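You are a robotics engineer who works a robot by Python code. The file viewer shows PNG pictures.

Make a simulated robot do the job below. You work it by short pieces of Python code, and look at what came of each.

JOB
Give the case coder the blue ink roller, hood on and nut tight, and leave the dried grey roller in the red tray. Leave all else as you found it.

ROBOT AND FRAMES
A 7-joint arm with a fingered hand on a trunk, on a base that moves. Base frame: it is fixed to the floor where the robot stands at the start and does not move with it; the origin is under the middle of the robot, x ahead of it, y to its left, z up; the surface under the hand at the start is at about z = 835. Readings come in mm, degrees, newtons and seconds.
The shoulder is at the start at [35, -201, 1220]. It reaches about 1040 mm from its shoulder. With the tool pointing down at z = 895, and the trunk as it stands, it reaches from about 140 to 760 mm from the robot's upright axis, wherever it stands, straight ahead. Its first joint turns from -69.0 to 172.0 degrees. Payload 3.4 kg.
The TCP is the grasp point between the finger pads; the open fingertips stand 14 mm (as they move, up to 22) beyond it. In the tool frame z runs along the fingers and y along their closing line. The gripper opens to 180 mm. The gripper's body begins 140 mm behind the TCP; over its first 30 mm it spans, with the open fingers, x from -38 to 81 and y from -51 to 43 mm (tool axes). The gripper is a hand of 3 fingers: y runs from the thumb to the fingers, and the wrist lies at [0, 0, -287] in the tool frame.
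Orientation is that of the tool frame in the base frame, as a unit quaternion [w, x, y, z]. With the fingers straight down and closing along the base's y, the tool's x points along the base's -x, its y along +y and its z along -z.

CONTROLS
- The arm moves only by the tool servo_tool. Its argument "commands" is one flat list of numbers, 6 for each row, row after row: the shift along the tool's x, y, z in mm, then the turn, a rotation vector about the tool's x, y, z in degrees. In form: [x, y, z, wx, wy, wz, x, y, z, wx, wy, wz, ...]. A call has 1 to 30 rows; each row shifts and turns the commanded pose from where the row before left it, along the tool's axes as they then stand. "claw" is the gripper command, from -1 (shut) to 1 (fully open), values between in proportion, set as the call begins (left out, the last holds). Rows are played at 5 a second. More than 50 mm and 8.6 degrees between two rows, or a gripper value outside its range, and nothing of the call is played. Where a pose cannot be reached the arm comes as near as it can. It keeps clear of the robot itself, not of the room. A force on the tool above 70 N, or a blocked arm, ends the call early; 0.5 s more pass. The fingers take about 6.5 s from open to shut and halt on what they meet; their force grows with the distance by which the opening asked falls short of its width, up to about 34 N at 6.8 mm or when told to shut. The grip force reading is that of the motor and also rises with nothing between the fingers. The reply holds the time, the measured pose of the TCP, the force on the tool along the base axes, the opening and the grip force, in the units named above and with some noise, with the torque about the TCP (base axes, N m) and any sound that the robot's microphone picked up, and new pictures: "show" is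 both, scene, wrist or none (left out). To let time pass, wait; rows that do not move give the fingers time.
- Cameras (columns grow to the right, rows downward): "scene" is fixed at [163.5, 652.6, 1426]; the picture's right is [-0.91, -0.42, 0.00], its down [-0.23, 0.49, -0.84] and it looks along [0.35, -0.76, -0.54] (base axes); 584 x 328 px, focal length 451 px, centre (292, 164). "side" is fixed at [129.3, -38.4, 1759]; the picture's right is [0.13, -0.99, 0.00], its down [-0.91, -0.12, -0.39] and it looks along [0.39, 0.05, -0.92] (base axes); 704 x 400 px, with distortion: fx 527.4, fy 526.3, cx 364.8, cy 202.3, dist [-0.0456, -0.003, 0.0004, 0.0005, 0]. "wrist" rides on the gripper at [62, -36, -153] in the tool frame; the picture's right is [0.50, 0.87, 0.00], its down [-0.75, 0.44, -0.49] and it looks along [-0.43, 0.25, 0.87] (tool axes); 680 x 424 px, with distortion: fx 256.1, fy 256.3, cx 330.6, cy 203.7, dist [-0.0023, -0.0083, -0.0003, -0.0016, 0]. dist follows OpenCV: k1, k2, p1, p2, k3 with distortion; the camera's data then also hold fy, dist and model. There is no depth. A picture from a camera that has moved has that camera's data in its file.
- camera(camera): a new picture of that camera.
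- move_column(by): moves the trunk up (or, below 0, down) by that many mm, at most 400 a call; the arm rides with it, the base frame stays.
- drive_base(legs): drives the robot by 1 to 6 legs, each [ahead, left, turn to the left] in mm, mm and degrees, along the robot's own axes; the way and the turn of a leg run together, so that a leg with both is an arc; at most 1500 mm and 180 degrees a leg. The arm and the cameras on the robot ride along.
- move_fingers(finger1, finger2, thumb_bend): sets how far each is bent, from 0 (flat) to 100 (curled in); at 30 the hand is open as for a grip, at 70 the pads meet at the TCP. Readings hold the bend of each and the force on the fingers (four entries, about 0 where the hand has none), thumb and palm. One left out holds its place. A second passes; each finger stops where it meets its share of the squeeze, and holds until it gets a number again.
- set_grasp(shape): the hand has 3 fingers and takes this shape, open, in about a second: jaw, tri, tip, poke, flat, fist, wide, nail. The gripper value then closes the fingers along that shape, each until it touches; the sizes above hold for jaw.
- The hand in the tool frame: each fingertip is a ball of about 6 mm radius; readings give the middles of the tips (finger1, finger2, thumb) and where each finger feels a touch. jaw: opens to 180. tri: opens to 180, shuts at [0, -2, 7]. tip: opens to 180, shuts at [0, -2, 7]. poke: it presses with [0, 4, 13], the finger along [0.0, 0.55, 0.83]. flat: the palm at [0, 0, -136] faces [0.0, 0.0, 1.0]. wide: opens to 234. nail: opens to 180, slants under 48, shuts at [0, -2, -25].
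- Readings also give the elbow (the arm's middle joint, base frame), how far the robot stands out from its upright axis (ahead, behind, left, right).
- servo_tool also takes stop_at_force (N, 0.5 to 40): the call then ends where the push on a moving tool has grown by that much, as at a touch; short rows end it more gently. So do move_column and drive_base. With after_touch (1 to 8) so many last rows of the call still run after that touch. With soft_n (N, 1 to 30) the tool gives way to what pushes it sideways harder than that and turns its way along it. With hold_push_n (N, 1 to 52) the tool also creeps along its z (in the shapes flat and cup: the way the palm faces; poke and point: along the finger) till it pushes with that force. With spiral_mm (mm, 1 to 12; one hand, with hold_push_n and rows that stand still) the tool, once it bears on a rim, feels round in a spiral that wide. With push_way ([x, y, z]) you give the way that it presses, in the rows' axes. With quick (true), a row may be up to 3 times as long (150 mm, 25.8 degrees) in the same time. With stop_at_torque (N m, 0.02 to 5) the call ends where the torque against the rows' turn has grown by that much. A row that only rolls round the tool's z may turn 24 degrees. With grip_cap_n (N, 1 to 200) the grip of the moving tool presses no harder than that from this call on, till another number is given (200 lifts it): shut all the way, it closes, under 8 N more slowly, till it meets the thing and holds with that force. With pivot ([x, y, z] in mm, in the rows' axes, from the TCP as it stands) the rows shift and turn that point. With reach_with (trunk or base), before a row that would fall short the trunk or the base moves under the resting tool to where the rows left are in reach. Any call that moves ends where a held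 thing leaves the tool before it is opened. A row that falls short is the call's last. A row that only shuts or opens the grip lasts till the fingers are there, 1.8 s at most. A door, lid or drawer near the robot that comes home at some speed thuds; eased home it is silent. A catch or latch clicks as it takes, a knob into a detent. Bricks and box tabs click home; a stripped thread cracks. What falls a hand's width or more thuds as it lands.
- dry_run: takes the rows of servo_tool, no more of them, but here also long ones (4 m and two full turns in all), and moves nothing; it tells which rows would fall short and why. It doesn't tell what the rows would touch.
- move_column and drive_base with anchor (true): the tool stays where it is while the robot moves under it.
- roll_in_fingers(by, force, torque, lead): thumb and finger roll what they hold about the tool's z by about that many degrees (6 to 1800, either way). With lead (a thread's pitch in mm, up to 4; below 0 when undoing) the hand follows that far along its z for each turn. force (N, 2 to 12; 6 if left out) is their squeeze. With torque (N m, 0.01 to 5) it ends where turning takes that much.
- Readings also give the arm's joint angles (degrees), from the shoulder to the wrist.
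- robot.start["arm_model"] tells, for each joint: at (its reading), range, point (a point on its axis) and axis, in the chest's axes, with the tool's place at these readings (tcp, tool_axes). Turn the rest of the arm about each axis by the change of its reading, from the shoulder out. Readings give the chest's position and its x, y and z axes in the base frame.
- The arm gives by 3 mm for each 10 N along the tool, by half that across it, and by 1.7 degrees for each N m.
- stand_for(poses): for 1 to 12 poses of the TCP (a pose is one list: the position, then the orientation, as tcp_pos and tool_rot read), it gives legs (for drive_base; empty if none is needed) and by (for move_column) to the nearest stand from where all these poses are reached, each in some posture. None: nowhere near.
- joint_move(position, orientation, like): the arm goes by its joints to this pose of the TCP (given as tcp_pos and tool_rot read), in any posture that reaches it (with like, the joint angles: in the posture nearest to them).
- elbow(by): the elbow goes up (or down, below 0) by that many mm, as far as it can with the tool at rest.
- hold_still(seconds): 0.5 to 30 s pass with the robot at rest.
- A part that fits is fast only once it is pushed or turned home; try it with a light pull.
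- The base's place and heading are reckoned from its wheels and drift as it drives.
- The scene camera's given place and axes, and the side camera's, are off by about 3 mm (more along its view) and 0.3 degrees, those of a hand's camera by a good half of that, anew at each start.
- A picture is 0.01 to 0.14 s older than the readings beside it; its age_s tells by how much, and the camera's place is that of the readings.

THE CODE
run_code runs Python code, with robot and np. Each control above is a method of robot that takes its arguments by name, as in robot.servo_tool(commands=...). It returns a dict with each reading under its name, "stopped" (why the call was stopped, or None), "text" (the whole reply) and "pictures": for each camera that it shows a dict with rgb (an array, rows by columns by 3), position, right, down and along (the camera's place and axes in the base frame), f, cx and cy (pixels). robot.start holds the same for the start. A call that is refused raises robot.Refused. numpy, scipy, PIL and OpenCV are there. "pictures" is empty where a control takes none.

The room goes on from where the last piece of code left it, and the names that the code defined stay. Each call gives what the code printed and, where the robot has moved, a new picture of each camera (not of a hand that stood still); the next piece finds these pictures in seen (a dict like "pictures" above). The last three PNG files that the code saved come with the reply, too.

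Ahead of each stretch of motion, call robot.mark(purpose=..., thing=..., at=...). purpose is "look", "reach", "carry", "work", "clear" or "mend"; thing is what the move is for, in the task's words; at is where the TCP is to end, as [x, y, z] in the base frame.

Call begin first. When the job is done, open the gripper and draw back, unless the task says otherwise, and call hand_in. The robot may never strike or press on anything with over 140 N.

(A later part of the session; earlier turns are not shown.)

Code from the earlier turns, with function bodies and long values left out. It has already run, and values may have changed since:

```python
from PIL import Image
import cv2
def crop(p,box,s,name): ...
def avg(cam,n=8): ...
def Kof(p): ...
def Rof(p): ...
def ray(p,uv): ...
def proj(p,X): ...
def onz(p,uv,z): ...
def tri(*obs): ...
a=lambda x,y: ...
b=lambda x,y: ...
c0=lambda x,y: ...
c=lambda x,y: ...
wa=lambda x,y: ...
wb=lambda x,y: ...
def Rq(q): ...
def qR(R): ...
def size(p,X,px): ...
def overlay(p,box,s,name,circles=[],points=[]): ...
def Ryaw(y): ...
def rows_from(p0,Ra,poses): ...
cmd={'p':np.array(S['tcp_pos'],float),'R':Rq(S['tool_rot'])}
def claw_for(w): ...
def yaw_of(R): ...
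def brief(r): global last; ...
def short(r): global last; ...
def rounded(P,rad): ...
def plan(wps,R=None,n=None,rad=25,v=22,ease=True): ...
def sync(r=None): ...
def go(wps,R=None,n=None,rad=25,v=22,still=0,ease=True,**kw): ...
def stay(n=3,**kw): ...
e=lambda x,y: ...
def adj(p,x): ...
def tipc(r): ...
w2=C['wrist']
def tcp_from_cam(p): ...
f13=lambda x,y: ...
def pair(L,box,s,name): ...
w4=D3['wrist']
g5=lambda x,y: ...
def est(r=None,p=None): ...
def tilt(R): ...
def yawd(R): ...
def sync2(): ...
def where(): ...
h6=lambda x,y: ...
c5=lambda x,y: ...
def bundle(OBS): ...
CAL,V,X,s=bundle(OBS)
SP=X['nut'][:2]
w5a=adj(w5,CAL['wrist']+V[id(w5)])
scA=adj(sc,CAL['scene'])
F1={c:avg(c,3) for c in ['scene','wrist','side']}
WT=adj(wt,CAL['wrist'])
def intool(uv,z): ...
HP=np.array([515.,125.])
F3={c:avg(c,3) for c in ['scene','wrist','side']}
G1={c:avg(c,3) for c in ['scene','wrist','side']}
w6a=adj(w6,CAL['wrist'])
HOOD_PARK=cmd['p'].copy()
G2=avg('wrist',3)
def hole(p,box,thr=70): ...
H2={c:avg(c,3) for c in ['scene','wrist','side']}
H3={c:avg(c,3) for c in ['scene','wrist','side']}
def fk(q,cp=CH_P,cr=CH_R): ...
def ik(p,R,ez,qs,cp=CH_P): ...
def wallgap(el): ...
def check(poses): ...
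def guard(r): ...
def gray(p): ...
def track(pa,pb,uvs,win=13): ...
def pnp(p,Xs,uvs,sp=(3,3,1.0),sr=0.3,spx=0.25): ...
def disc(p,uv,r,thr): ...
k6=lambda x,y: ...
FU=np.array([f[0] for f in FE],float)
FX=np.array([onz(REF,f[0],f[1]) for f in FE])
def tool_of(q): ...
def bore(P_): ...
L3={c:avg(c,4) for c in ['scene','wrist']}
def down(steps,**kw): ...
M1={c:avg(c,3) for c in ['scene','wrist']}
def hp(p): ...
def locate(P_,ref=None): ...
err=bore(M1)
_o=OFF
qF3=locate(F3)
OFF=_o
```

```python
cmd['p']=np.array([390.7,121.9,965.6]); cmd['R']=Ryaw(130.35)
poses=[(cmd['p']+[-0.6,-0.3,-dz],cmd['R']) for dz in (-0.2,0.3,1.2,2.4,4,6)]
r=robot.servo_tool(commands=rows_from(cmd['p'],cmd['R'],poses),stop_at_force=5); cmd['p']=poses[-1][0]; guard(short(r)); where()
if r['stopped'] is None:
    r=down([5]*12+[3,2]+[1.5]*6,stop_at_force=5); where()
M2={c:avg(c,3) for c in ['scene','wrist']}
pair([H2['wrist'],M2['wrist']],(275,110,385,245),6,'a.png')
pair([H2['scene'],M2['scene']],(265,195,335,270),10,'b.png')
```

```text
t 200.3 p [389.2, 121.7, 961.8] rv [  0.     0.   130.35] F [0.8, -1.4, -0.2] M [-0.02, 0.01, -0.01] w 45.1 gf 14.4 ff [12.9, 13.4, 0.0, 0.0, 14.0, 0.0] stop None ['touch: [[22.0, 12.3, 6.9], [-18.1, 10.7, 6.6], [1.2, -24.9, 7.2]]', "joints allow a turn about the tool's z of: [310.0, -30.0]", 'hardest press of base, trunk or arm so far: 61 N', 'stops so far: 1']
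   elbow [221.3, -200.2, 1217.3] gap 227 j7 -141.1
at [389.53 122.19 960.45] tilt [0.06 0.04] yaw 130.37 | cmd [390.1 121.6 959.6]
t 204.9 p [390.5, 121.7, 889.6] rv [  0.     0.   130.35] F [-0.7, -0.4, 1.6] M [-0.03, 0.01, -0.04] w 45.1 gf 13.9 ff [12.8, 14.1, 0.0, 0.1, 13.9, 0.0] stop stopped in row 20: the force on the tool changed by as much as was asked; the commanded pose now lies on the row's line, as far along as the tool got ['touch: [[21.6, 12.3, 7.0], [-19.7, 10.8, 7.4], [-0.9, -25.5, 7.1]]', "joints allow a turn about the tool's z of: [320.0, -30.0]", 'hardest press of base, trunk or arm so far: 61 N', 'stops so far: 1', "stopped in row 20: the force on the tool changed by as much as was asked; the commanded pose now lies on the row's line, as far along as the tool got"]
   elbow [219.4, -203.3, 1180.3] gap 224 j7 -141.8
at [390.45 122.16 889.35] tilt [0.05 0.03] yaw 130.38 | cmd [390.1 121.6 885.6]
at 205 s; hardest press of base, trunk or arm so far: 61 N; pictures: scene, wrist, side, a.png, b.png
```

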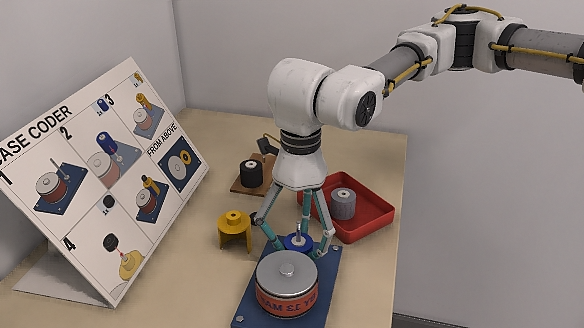

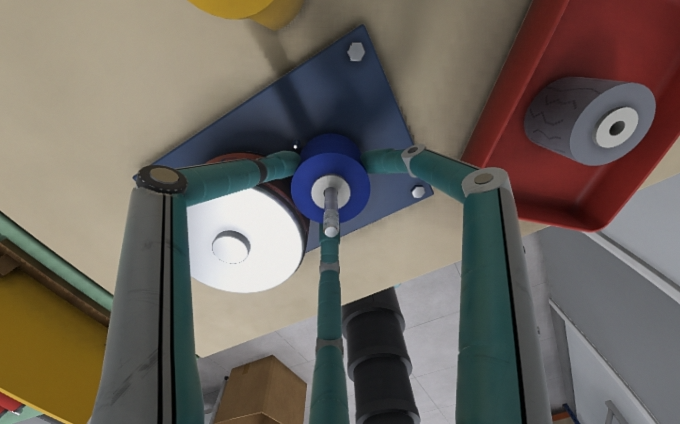

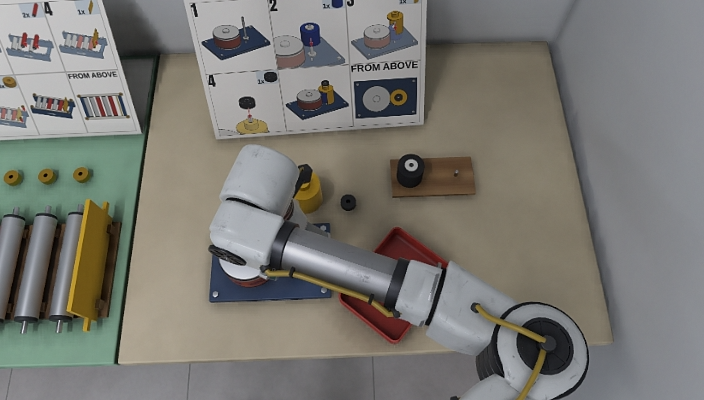

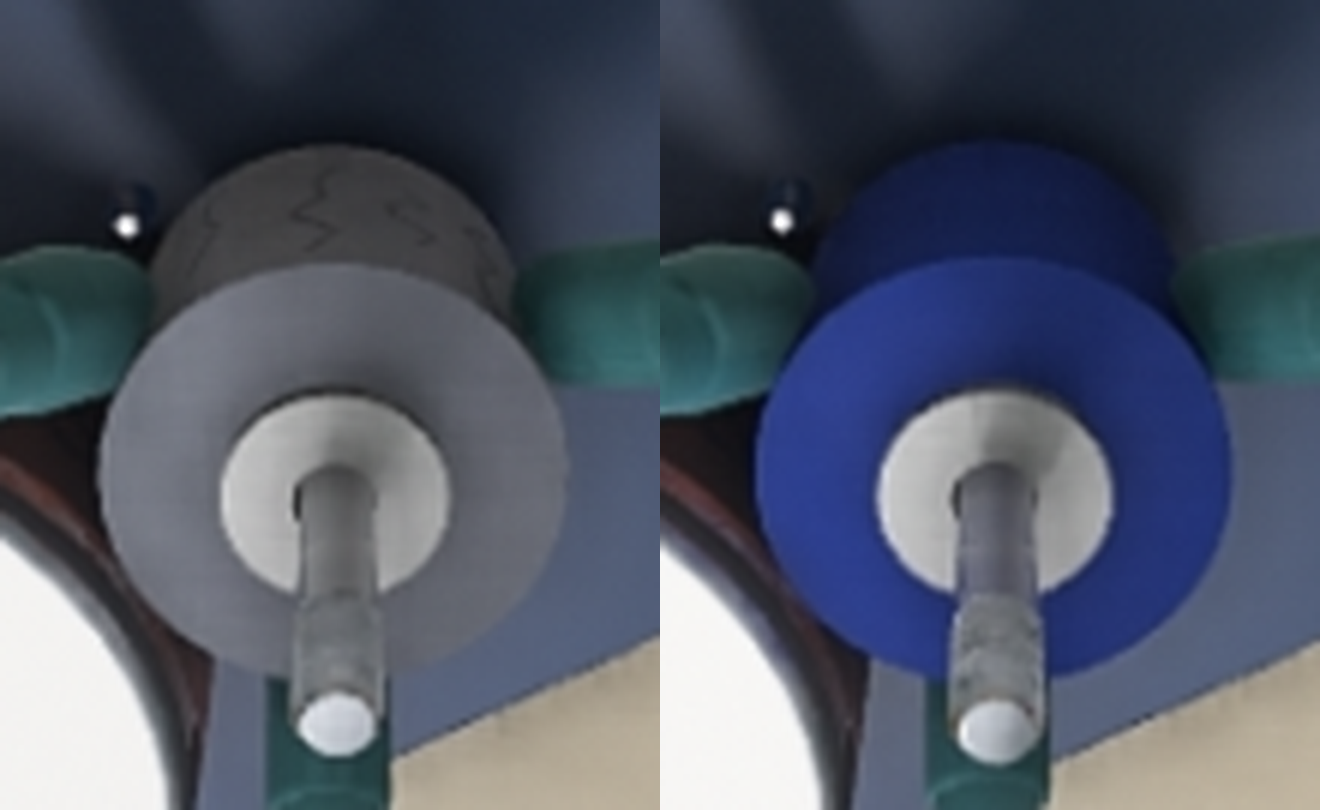

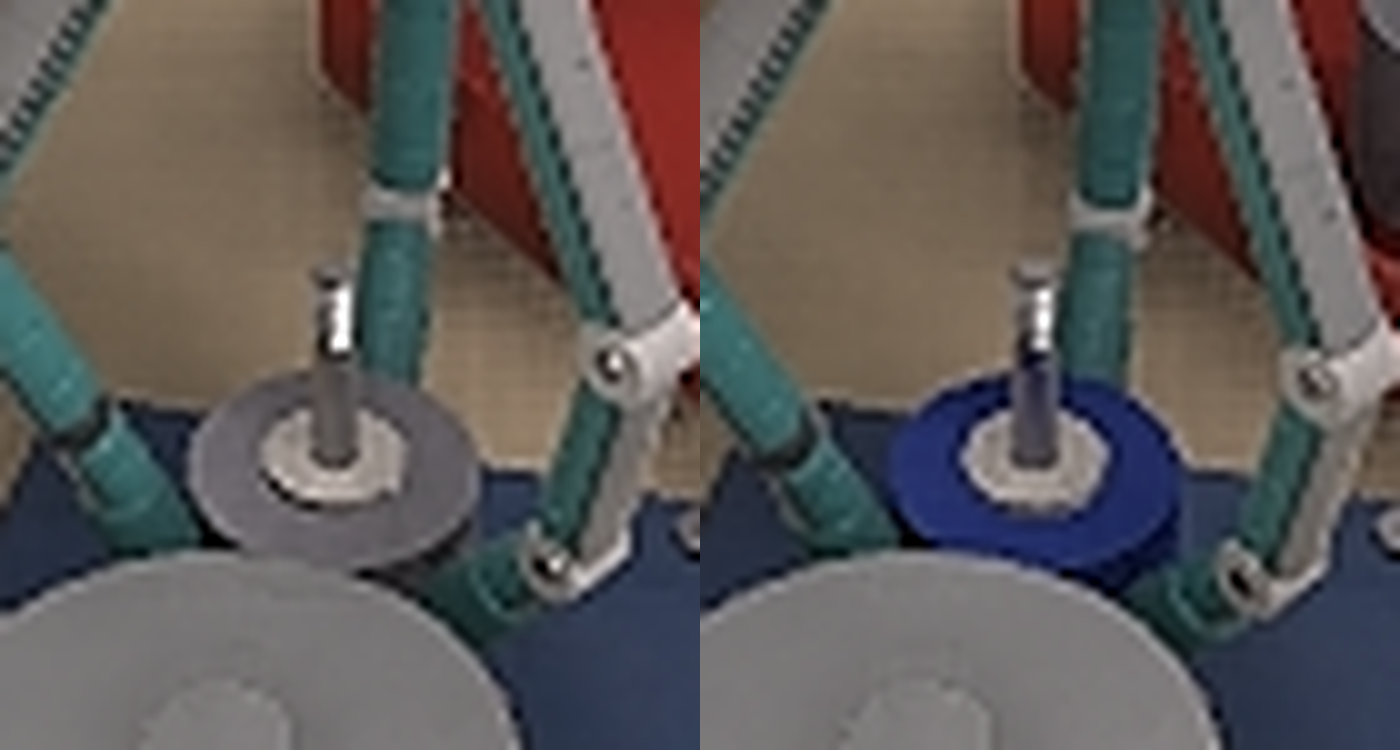

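```python
cmd['p']=np.array([390.3,121.9,889.4]); OFF=np.array([1.2,-1.6,0])
robot.mark(purpose='clear',thing='blue ink roller',at=[390.3,121.9,965])
guard(go([cmd['p']+[0,0,0.4]],n=3,claw=claw_for(62)))
HT=HOOD_PARK+OFF
robot.mark(purpose='reach',thing='hood',at=[float(v) for v in HT])
guard(go([[390.3,121.9,982],[*HT[:2],972],[*HT[:2],934]],Ryaw(130.3),n=14,rad=[22,35])); where()
N1={c:avg(c,3) for c in ['scene','wrist']}
pair([G2,N1['wrist']],(280,105,380,220),7,'a.png')
print(hole(N1['wrist'],(316,162,346,190),95))
```

```text
t 206.5 p [389.1, 121.6, 890.1] rv [  0.     0.   130.35] F [0.0, -0.2, -0.1] M [0.03, -0.03, -0.01] w 62.4 gf 0.0 ff [0.0, 0.1, 0.0, 0.0, 0.1, 0.1] stop None ["joints allow a turn about the tool's z of: [320.0, -30.0]", 'hardest press of base, trunk or arm so far: 61 N', 'stops so far: 1']
   elbow [218.6, -203.1, 1181.9] gap 225 j7 -141.6
t 209.9 p [514.3, 122.9, 932.6] rv [  0.     0.   130.35] F [-0.5, 0.0, 0.6] M [0.01, 0.02, 0.01] w 62.5 gf 0.1 ff [0.1, 0.0, 0.1, 0.1, 0.0, 0.0] stop None ["joints allow a turn about the tool's z of: [330.0, -10.0]", 'hardest press of base, trunk or arm so far: 61 N', 'stops so far: 1']
   elbow [252.3, -138.5, 1204.7] gap 283 j7 -159.2
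at [515.41 123.49 933.23] tilt [0.08 0.05] yaw 130.4 | cmd [515.6 122.8 934. ]
(array([329.46, 174.  ]), np.int32(92))
at 210 s; hardest press of base, trunk or arm so far: 61 N; pictures: scene, wrist, side, a.png
```

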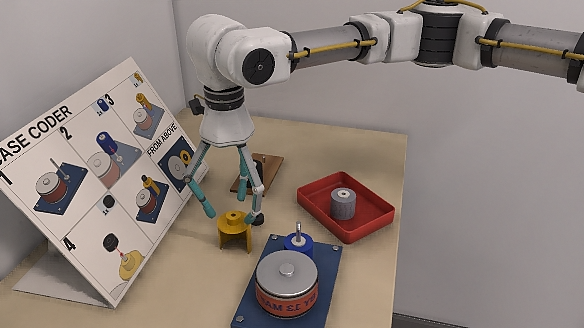

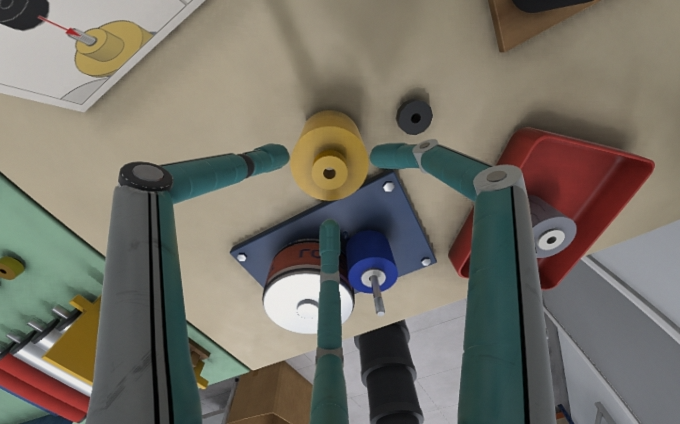

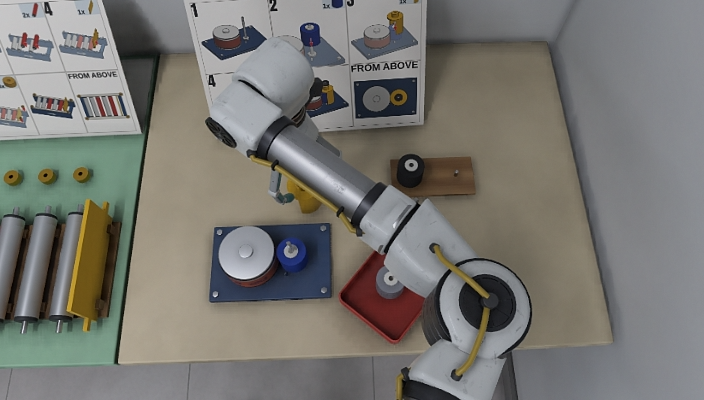

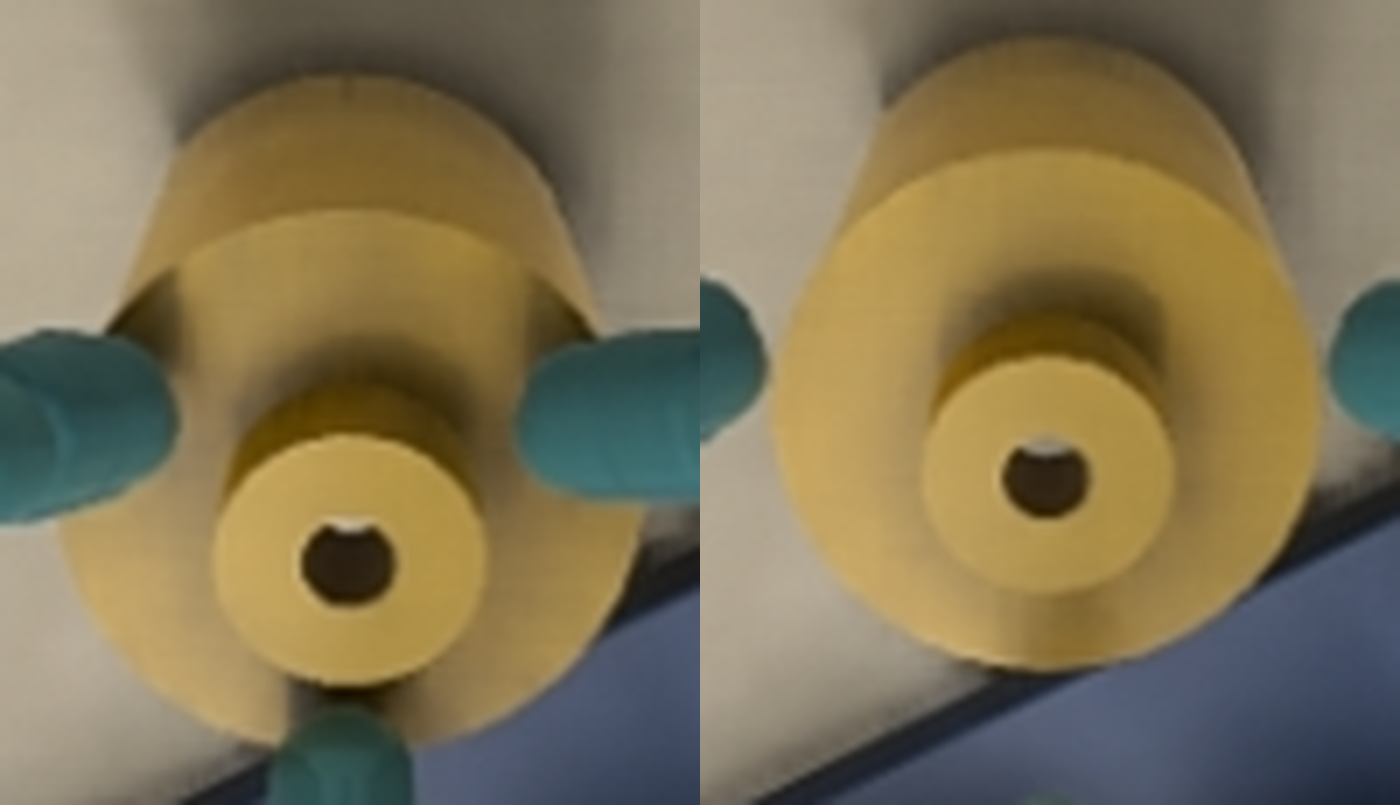

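```python
d1=intool((329.5,173.2),17.7); print(d1)
tgt=cmd['p']+cmd['R']@np.r_[d1[:2],0]*0.7; tgt[2]=917.9
guard(go([tgt],n=4,claw=claw_for(34)))
r=stay(4,claw=-1,grip_cap_n=18); tipc(r); where()
N2={c:avg(c,3) for c in ['scene','wrist']}
pair([F3['wrist'],N2['wrist']],(280,105,380,220),7,'a.png')
u=proj(scA,[*HP,875])[0].astype(int); pair([G1['scene'],N2['scene']],(u[0]-35,u[1]-45,u[0]+35,u[1]+35),10,'b.png')
```

```text
[ 1.14 -1.07 17.7 ]
t 211.1 p [515.4, 122.4, 917.8] rv [  0.     0.   130.35] F [-0.1, 0.6, 1.5] M [0.0, -0.01, 0.01] w 33.3 gf 0.1 ff [0.0, 0.0, 0.0, 0.0, 0.0, 0.1] stop None ["joints allow a turn about the tool's z of: [340.0, -10.0]", 'hardest press of base, trunk or arm so far: 61 N', 'stops so far: 1']
   elbow [253.5, -137.9, 1200.0] gap 283 j7 -159.3
t 212.7 p [515.4, 122.4, 917.5] rv [  0.     0.   130.35] F [-0.1, 0.4, -0.7] M [0.0, 0.02, 0.01] w 21.9 gf 12.2 ff [11.5, 10.9, 0.0, 0.1, 13.3, 0.0] stop None ['mean force: [0.2, 0.0, -0.06]', 'touch: [[11.2, 5.7, 7.3], [-9.3, 6.1, 7.2], [0.9, -11.2, 7.2]]', "joints allow a turn about the tool's z of: [340.0, -10.0]", 'hardest press of base, trunk or arm so far: 61 N', 'stops so far: 1']
tips [[13.3, 8.8, 6.6], [-12.5, 8.9, 6.8], [-0.5, -15.8, 7.2]] centre tool [ 0.37 -0.11  6.87] r 15.71 world [515.72 122.2  910.63]
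at [515.91 123.09 917.87] tilt [0.03 0.02] yaw 130.37 | cmd [516.69 122.68 917.9 ]
at 213 s; hardest press of base, trunk or arm so far: 61 N; pictures: scene, wrist, side, a.png, b.png
```

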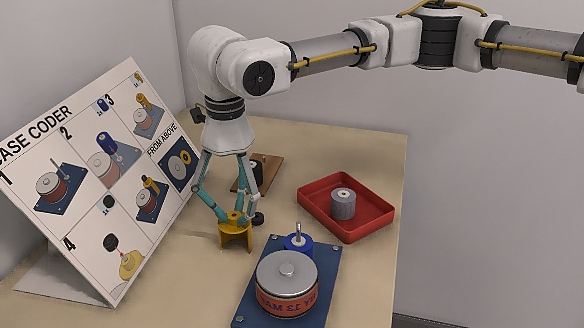

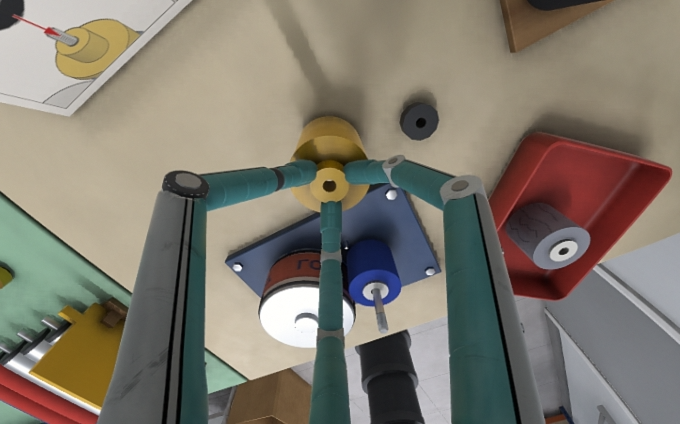

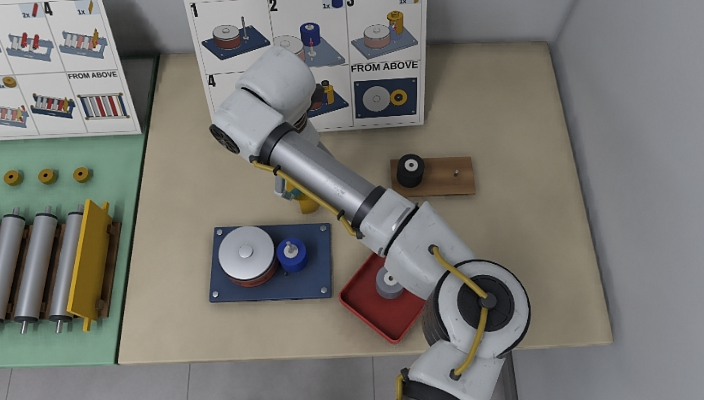

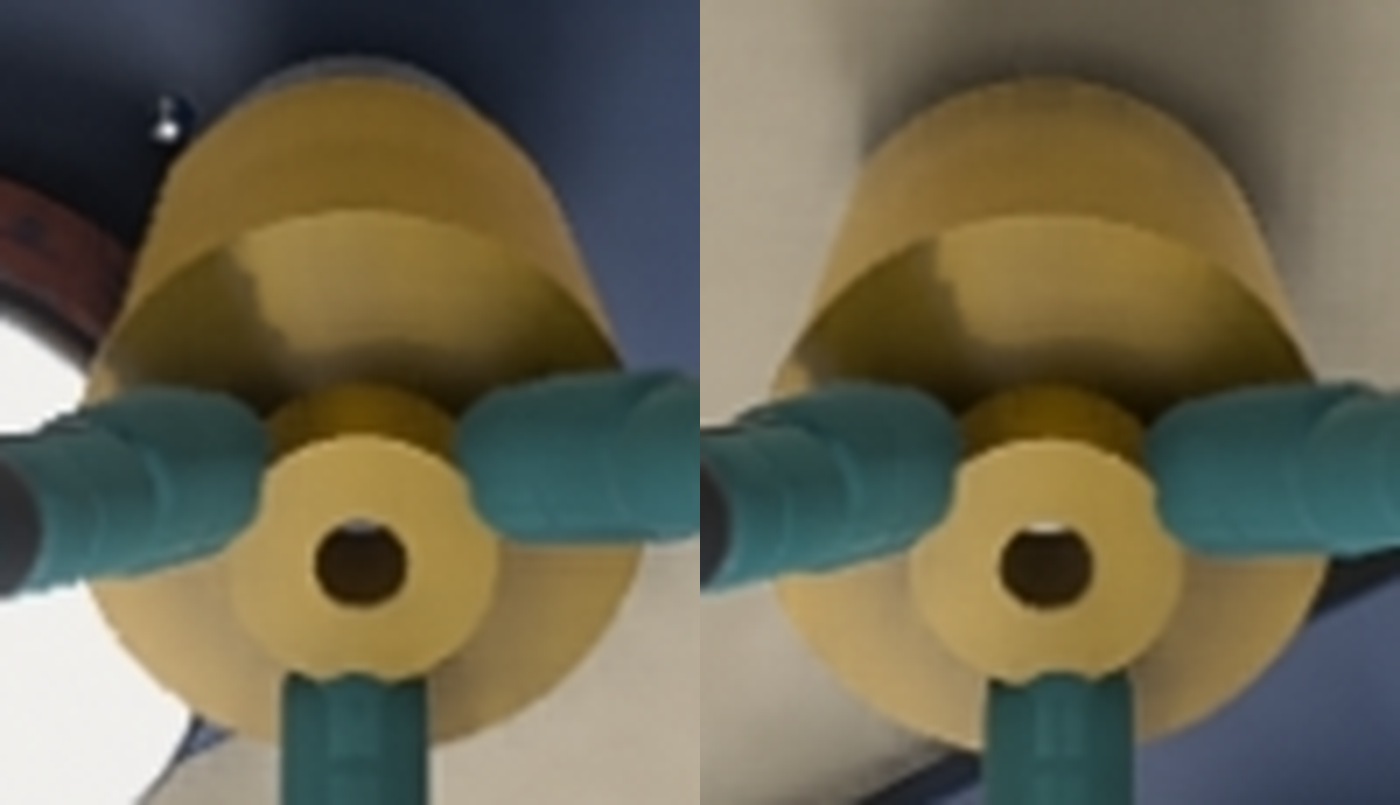

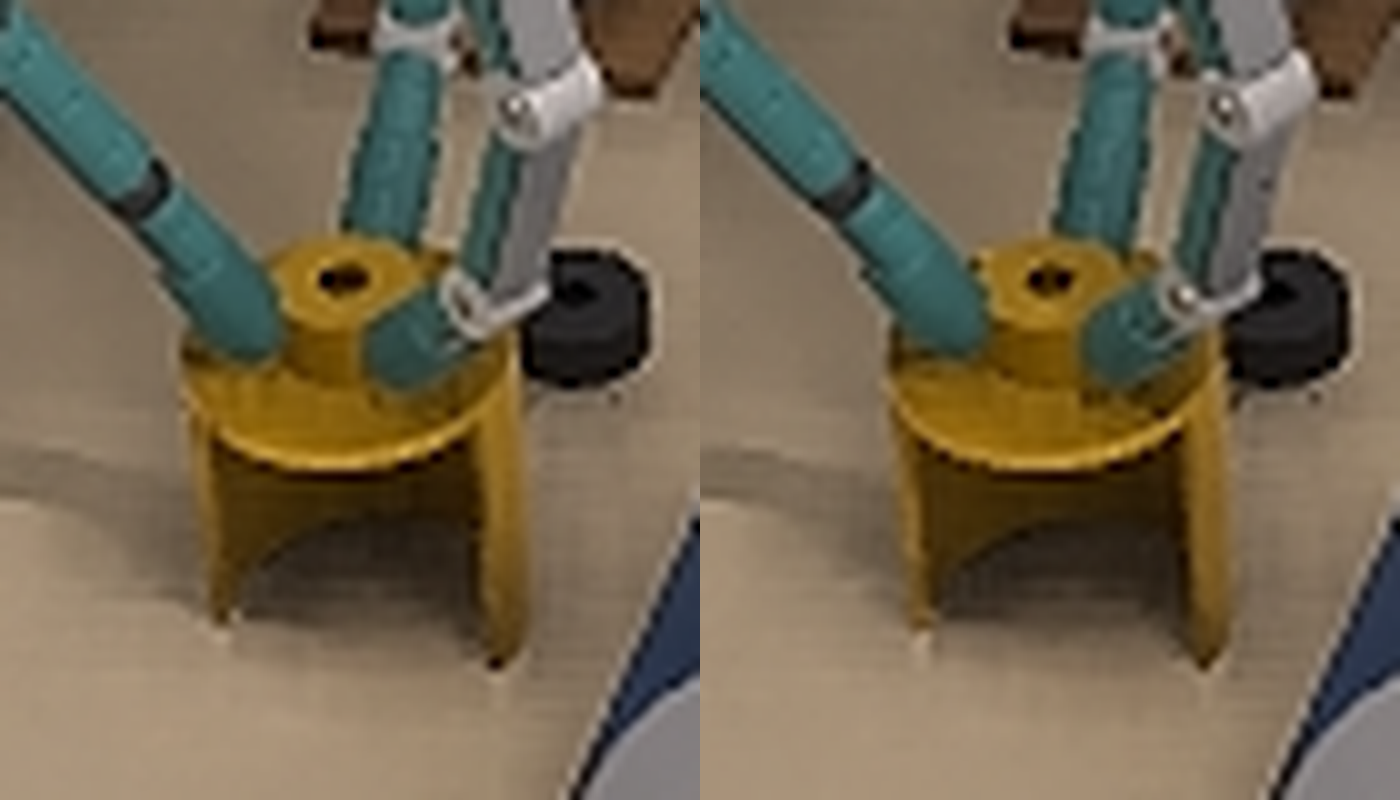

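```python
pinA=tri((adj(F1['wrist'],CAL['wrist']),(270+268/9,110+205/9)),(adj(w4,CAL['wrist']+V[id(w4)]),g5(840,470)),(w6a,(220+763/6,175+438/6)),(w5a,h6(214,548)))
print('pinA',pinA)
pinB=onz(adj(w2,CAL['wrist']+V[id(w2)]),c5(651,524),pinA[0][2])
for P_ in (pinA[0],pinB):
    d=P_[:2]-SP; print(P_,np.linalg.norm(d),np.degrees(np.arctan2(d[1],d[0]))%360)
SPO=SP+OFF[:2]
robot.mark(purpose='carry',thing='hood',at=[float(SPO[0]),float(SPO[1]),929.5])
d1=intool((329.5,185.4),2.2); print(d1)
t2=SPO-(cmd['R']@np.r_[d1[:2],0])[:2]+[0.7,0]
p=cmd['p']
guard(go([[p[0],p[1],1030],[*t2,1048],[*t2,989.5]],n=18,rad=[60,25],still=1)); where()
O1={c:avg(c,4) for c in ['scene','wrist']}
q1=locate(O1); print(tool_of(q1)[0])
pair([F3['wrist'],O1['wrist']],(280,105,380,220),7,'a.png')
pair([F3['scene'],O1['scene']],(268,185,333,265),11,'b.png')
```

```text
pinA (array([412.15, 142.61, 856.28]), [1.25, 0.71, 0.98, 0.55])
[412.15 142.61 856.28] 30.301483015092384 40.77427046970776
[360.71 133.71 856.28] 30.49664481875079 159.0811214337813
[-0.82  0.1   2.2 ]
t 216.8 p [391.0, 119.1, 988.0] rv [  0.     0.   130.35] F [-0.2, -0.7, 0.0] M [0.03, 0.0, -0.01] w 21.7 gf 12.8 ff [11.4, 10.8, 0.0, 0.0, 14.1, 0.1] stop None ['touch: [[10.9, 5.3, 7.2], [-10.3, 5.2, 7.5], [0.6, -13.4, 6.8]]', "joints allow a turn about the tool's z of: [310.0, -30.0]", 'hardest press of base, trunk or arm so far: 61 N', 'stops so far: 1']
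   elbow [219.7, -204.2, 1227.5] gap 223 j7 -141.4
at [391.99 119.33 988.27] tilt [0.08 0.02] yaw 130.34 | cmd [391.71 120.66 989.5 ]
pnp n 13 [-0.93  1.65  1.02  0.11 -0.09 -0.06] rms 0.13
[390.21 122.16 989.81]
at 217 s; hardest press of base, trunk or arm so far: 61 N; pictures: scene, wrist, side, a.png, b.png
```

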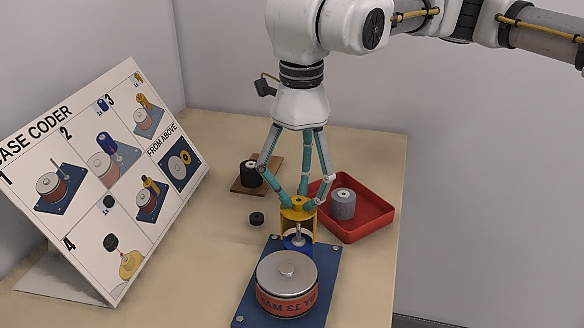

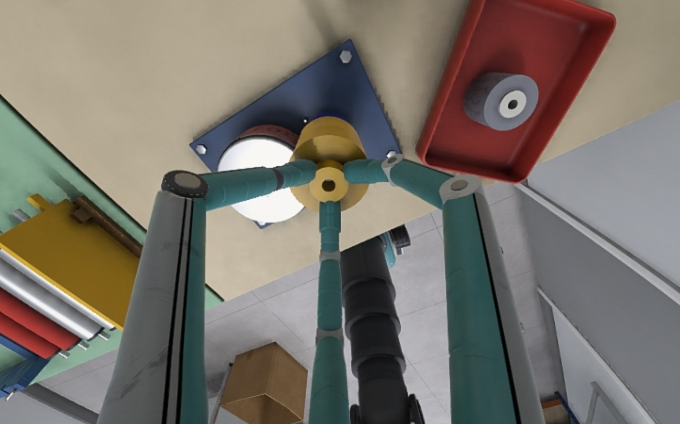

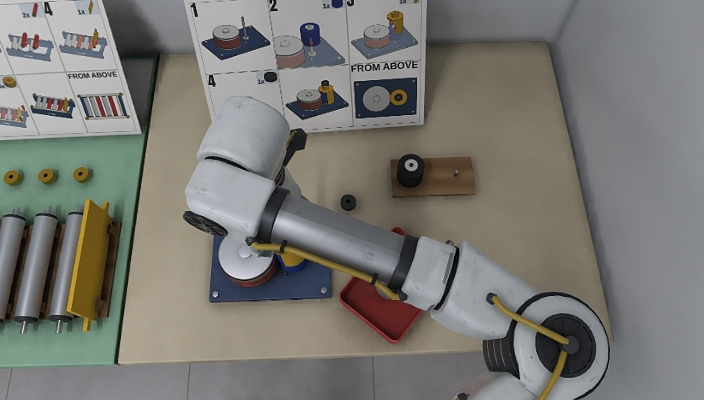

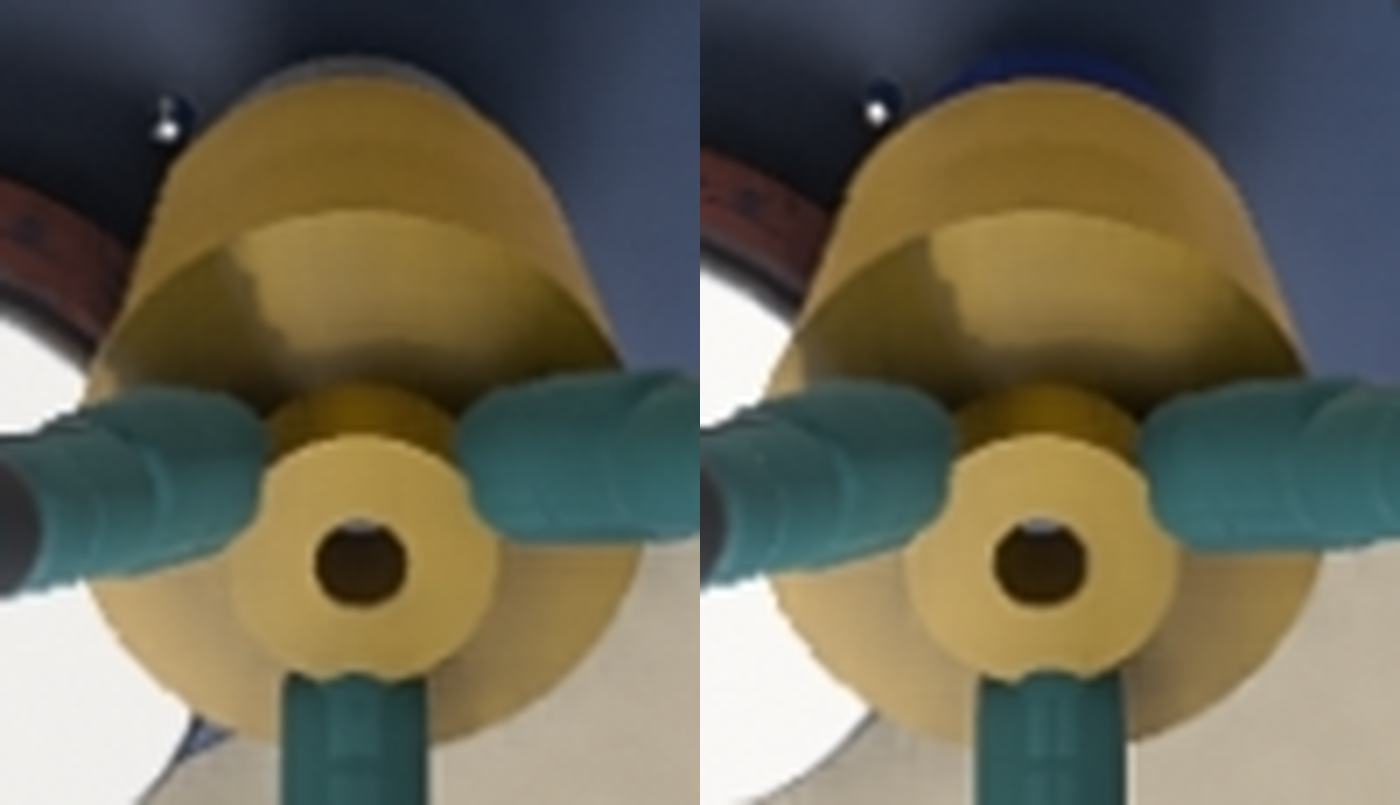

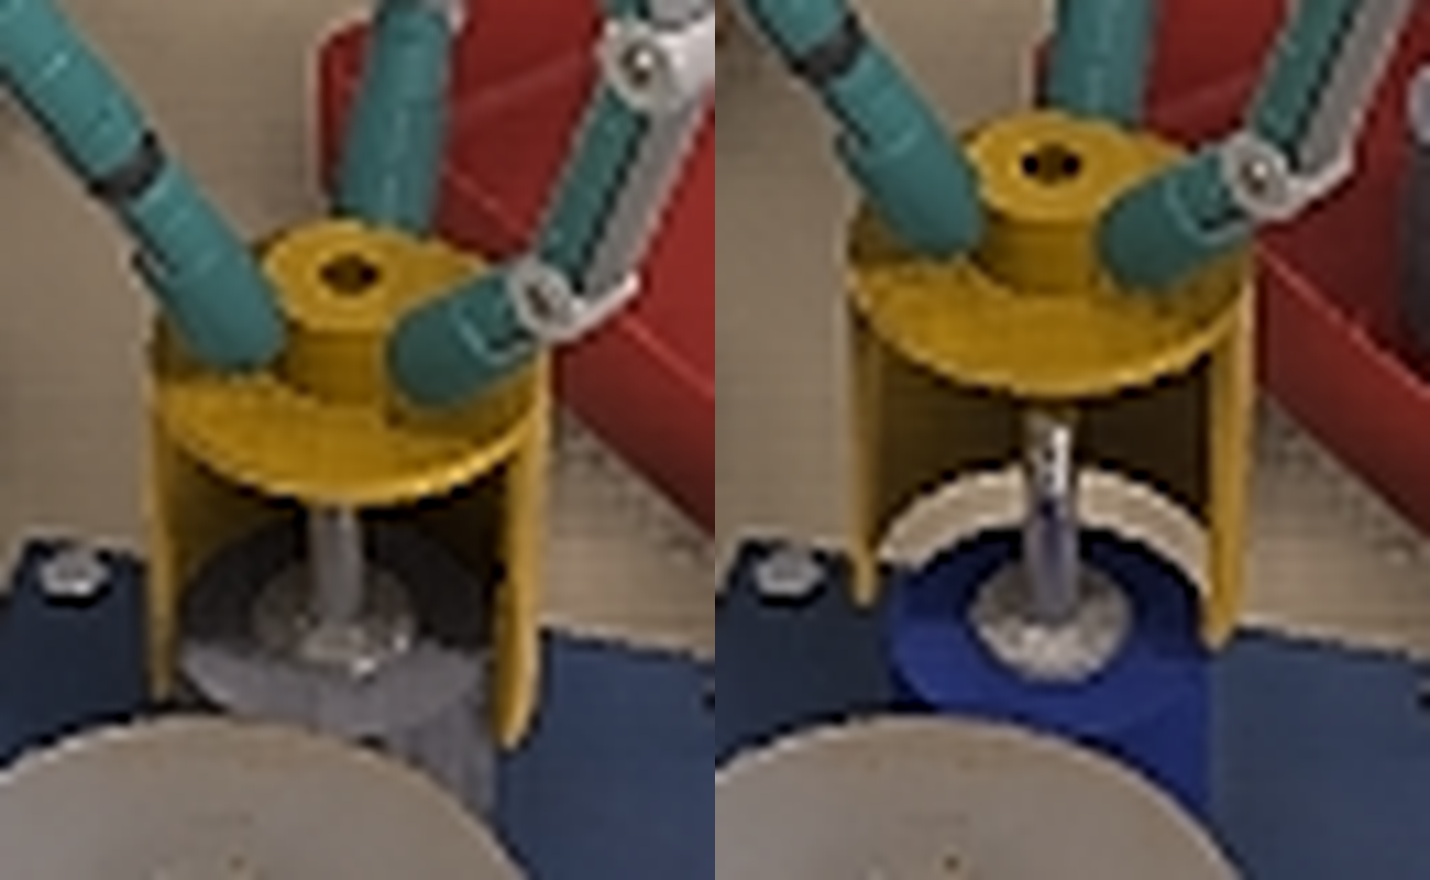

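```python
s11=lambda x,y:(268+x/11,185+y/11)
for nm,z,l_,r_ in [('F3',969.4-82.3,s11(163,700),s11(513,748)),('O1',989.8-82.7,s11(148,604),s11(503,645))]:
    a_,b_=onz(scA,l_,z),onz(scA,r_,z); d=a_-b_; print(nm,a_,b_,'open side heading',np.degrees(np.arctan2(d[1],d[0]))+90)
def yhole(p,uv,r=10):
    x0,y0=int(uv[0]-r),int(uv[1]-r); c_=p['rgb'][y0:y0+2*r+1,x0:x0+2*r+1].astype(np.float32)
    g=cv2.resize(c_.mean(2),None,fx=10,fy=10,interpolation=cv2.INTER_CUBIC); thr=(np.percentile(g,85)+g.min())/2
    cs,_=cv2.findContours((g<thr).astype(np.uint8),cv2.RETR_EXTERNAL,cv2.CHAIN_APPROX_NONE)
    c_=min([c for c in cs if len(c)>30],key=lambda c:np.linalg.norm(c[:,0].mean(0)-10*r-5))[:,0]
    if r>=8: c_=c_[c_[:,1]>c_[:,1].min()+18]
    (x,y),(a_,b_),an=cv2.fitEllipse(c_); return np.array([x0+(x+.5)/10,y0+(y+.5)/10,a_/10,b_/10])
def hoodpos(P_,q=None,zt=2.3):
    q=q or locate(P_); t_,R_=tool_of(q); hw=yhole(P_['wrist'],(330,185))
    Xt=t_+R_@intool(hw[:2],zt); hs=yhole(P_['scene'],proj(scA,Xt)[0],4)
    b_=tri((q,tuple(hw[:2])),(scA,tuple(hs[:2]))); e_=SP-(Xt[:2]+b_[0][:2])/2
    print('tcp',t_,'px',hw,hs,'by tool',Xt,'tri',b_,'err',e_); return e_
hoodpos(F3,qF3,1.8); e_=hoodpos(O1,q1)
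from PIL import ImageDraw
def hood_overlay(P_,name,zt=2.3):
    hw=yhole(P_['wrist'],(330,185)); c_=intool(hw[:2],zt); box=(285,108,375,180); s_=14
    im=Image.fromarray(P_['wrist']['rgb']).crop(box); im=im.resize((im.width*s_,im.height*s_),Image.LANCZOS); d=ImageDraw.Draw(im)
    R=Ryaw(130.1)
    for dz in (14,80.5):
        for h in range(-120,61,5):
            v=R.T@np.array([np.cos(np.radians(h)),np.sin(np.radians(h)),0])*30; u=(proj(WT,c_+v+[0,0,dz])[0]-box[:2])*s_
            d.ellipse([u[0]-2,u[1]-2,u[0]+2,u[1]+2],fill=(0,255,0) if h%30 else (255,0,0))
    im.save(name)
hood_overlay(F3,'a.png',1.8); hood_overlay(O1,'b.png')
```

```text
F3 [411.45 138.33 887.1 ] [357.92 125.58 887.1 ] open side heading 103.4066551337616
O1 [413.32 139.29 907.1 ] [360.32 125.19 907.1 ] open side heading 104.90385345102042
tcp [388.92 122.98 969.37] px [331.61 185.68  12.06  13.13] [299.88 210.02   3.12   5.02] by tool [387.81 122.22 967.57] tri (array([387.64, 122.2 , 967.31]), [0.08, 0.08]) err [1.48 0.61]
tcp [390.21 122.16 989.81] px [328.73 185.55  12.16  13.34] [298.64 199.95   2.69   5.05] by tool [389.62 123.26 987.51] tri (array([389.66, 123.14, 987.81]), [0.12, 0.12]) err [-0.44 -0.38]
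at 217 s; hardest press of base, trunk or arm so far: 61 N; pictures: a.png, b.png
```

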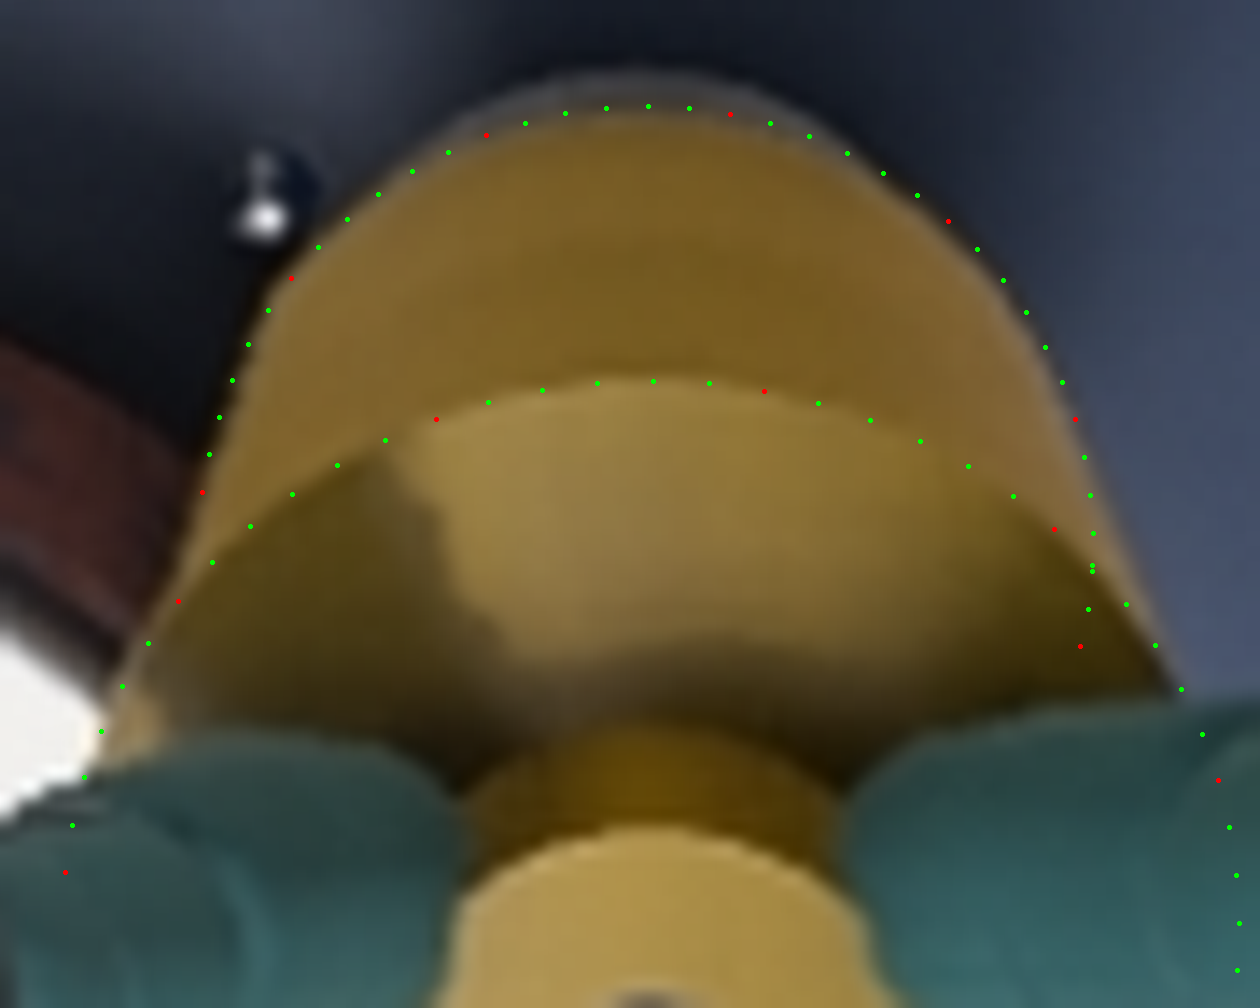

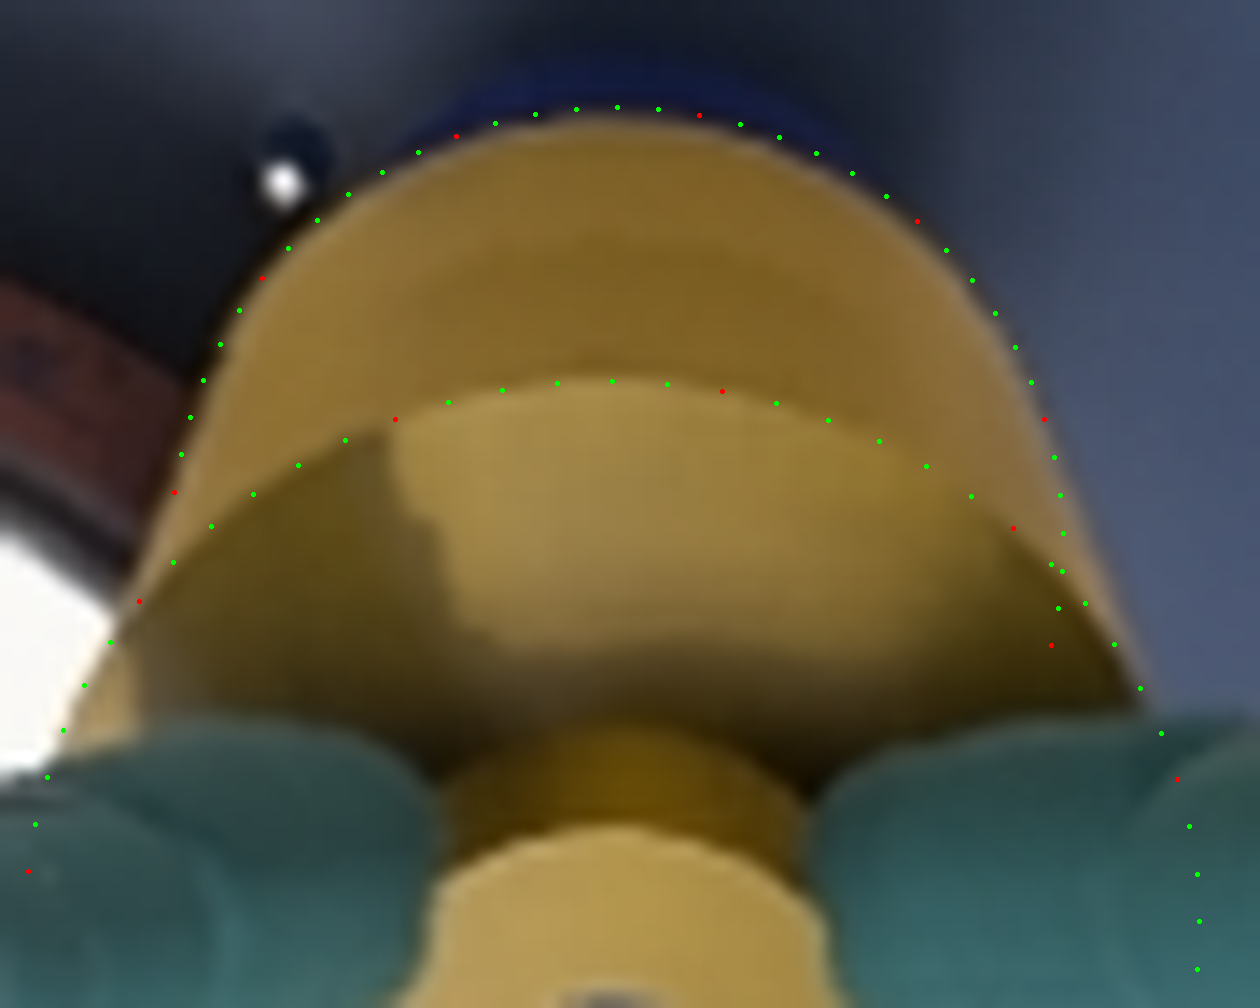

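```python
r=guard(go([cmd['p']+[-0.45,-0.35,-24.5]],Ryaw(125.8),n=6,stop_at_force=4)); where()
O2={c:avg(c,4) for c in ['scene','wrist']}
e_=hoodpos(O2)
pair([F3['scene'],O2['scene']],(268,185,333,265),11,'b.png')
hood_overlay(O2,'a.png')
```

```text
t 218.6 p [390.6, 119.5, 964.3] rv [  0.     0.14 125.84] F [-0.5, -0.4, -0.3] M [-0.02, 0.0, 0.01] w 21.9 gf 13.2 ff [11.3, 10.6, 0.0, 0.1, 14.5, 0.1] stop None ['touch: [[11.1, 5.1, 7.0], [-9.9, 4.3, 5.9], [-0.6, -13.0, 6.8]]', "joints allow a turn about the tool's z of: [310.0, -30.0]", 'hardest press of base, trunk or arm so far: 61 N', 'stops so far: 1']
   elbow [222.4, -203.7, 1216.6] gap 223 j7 -136.9
at [390.81 119.82 964.34] tilt [-0.05 -0.11] yaw 125.83 | cmd [391.26 120.31 965.  ]
pnp n 9 [-0.83 -1.26  0.25  0.    0.34  0.29] rms 0.35
tcp [389.11 121.02 964.72] px [328.35 185.19  12.16  13.32] [298.85 211.75   3.01   5.05] by tool [388.96 122.29 962.43] tri (array([389.32, 122.14, 963.18]), [0.03, 0.03]) err [0.06 0.61]
at 219 s; hardest press of base, trunk or arm so far: 61 N; pictures: scene, wrist, side, b.png, a.png
```

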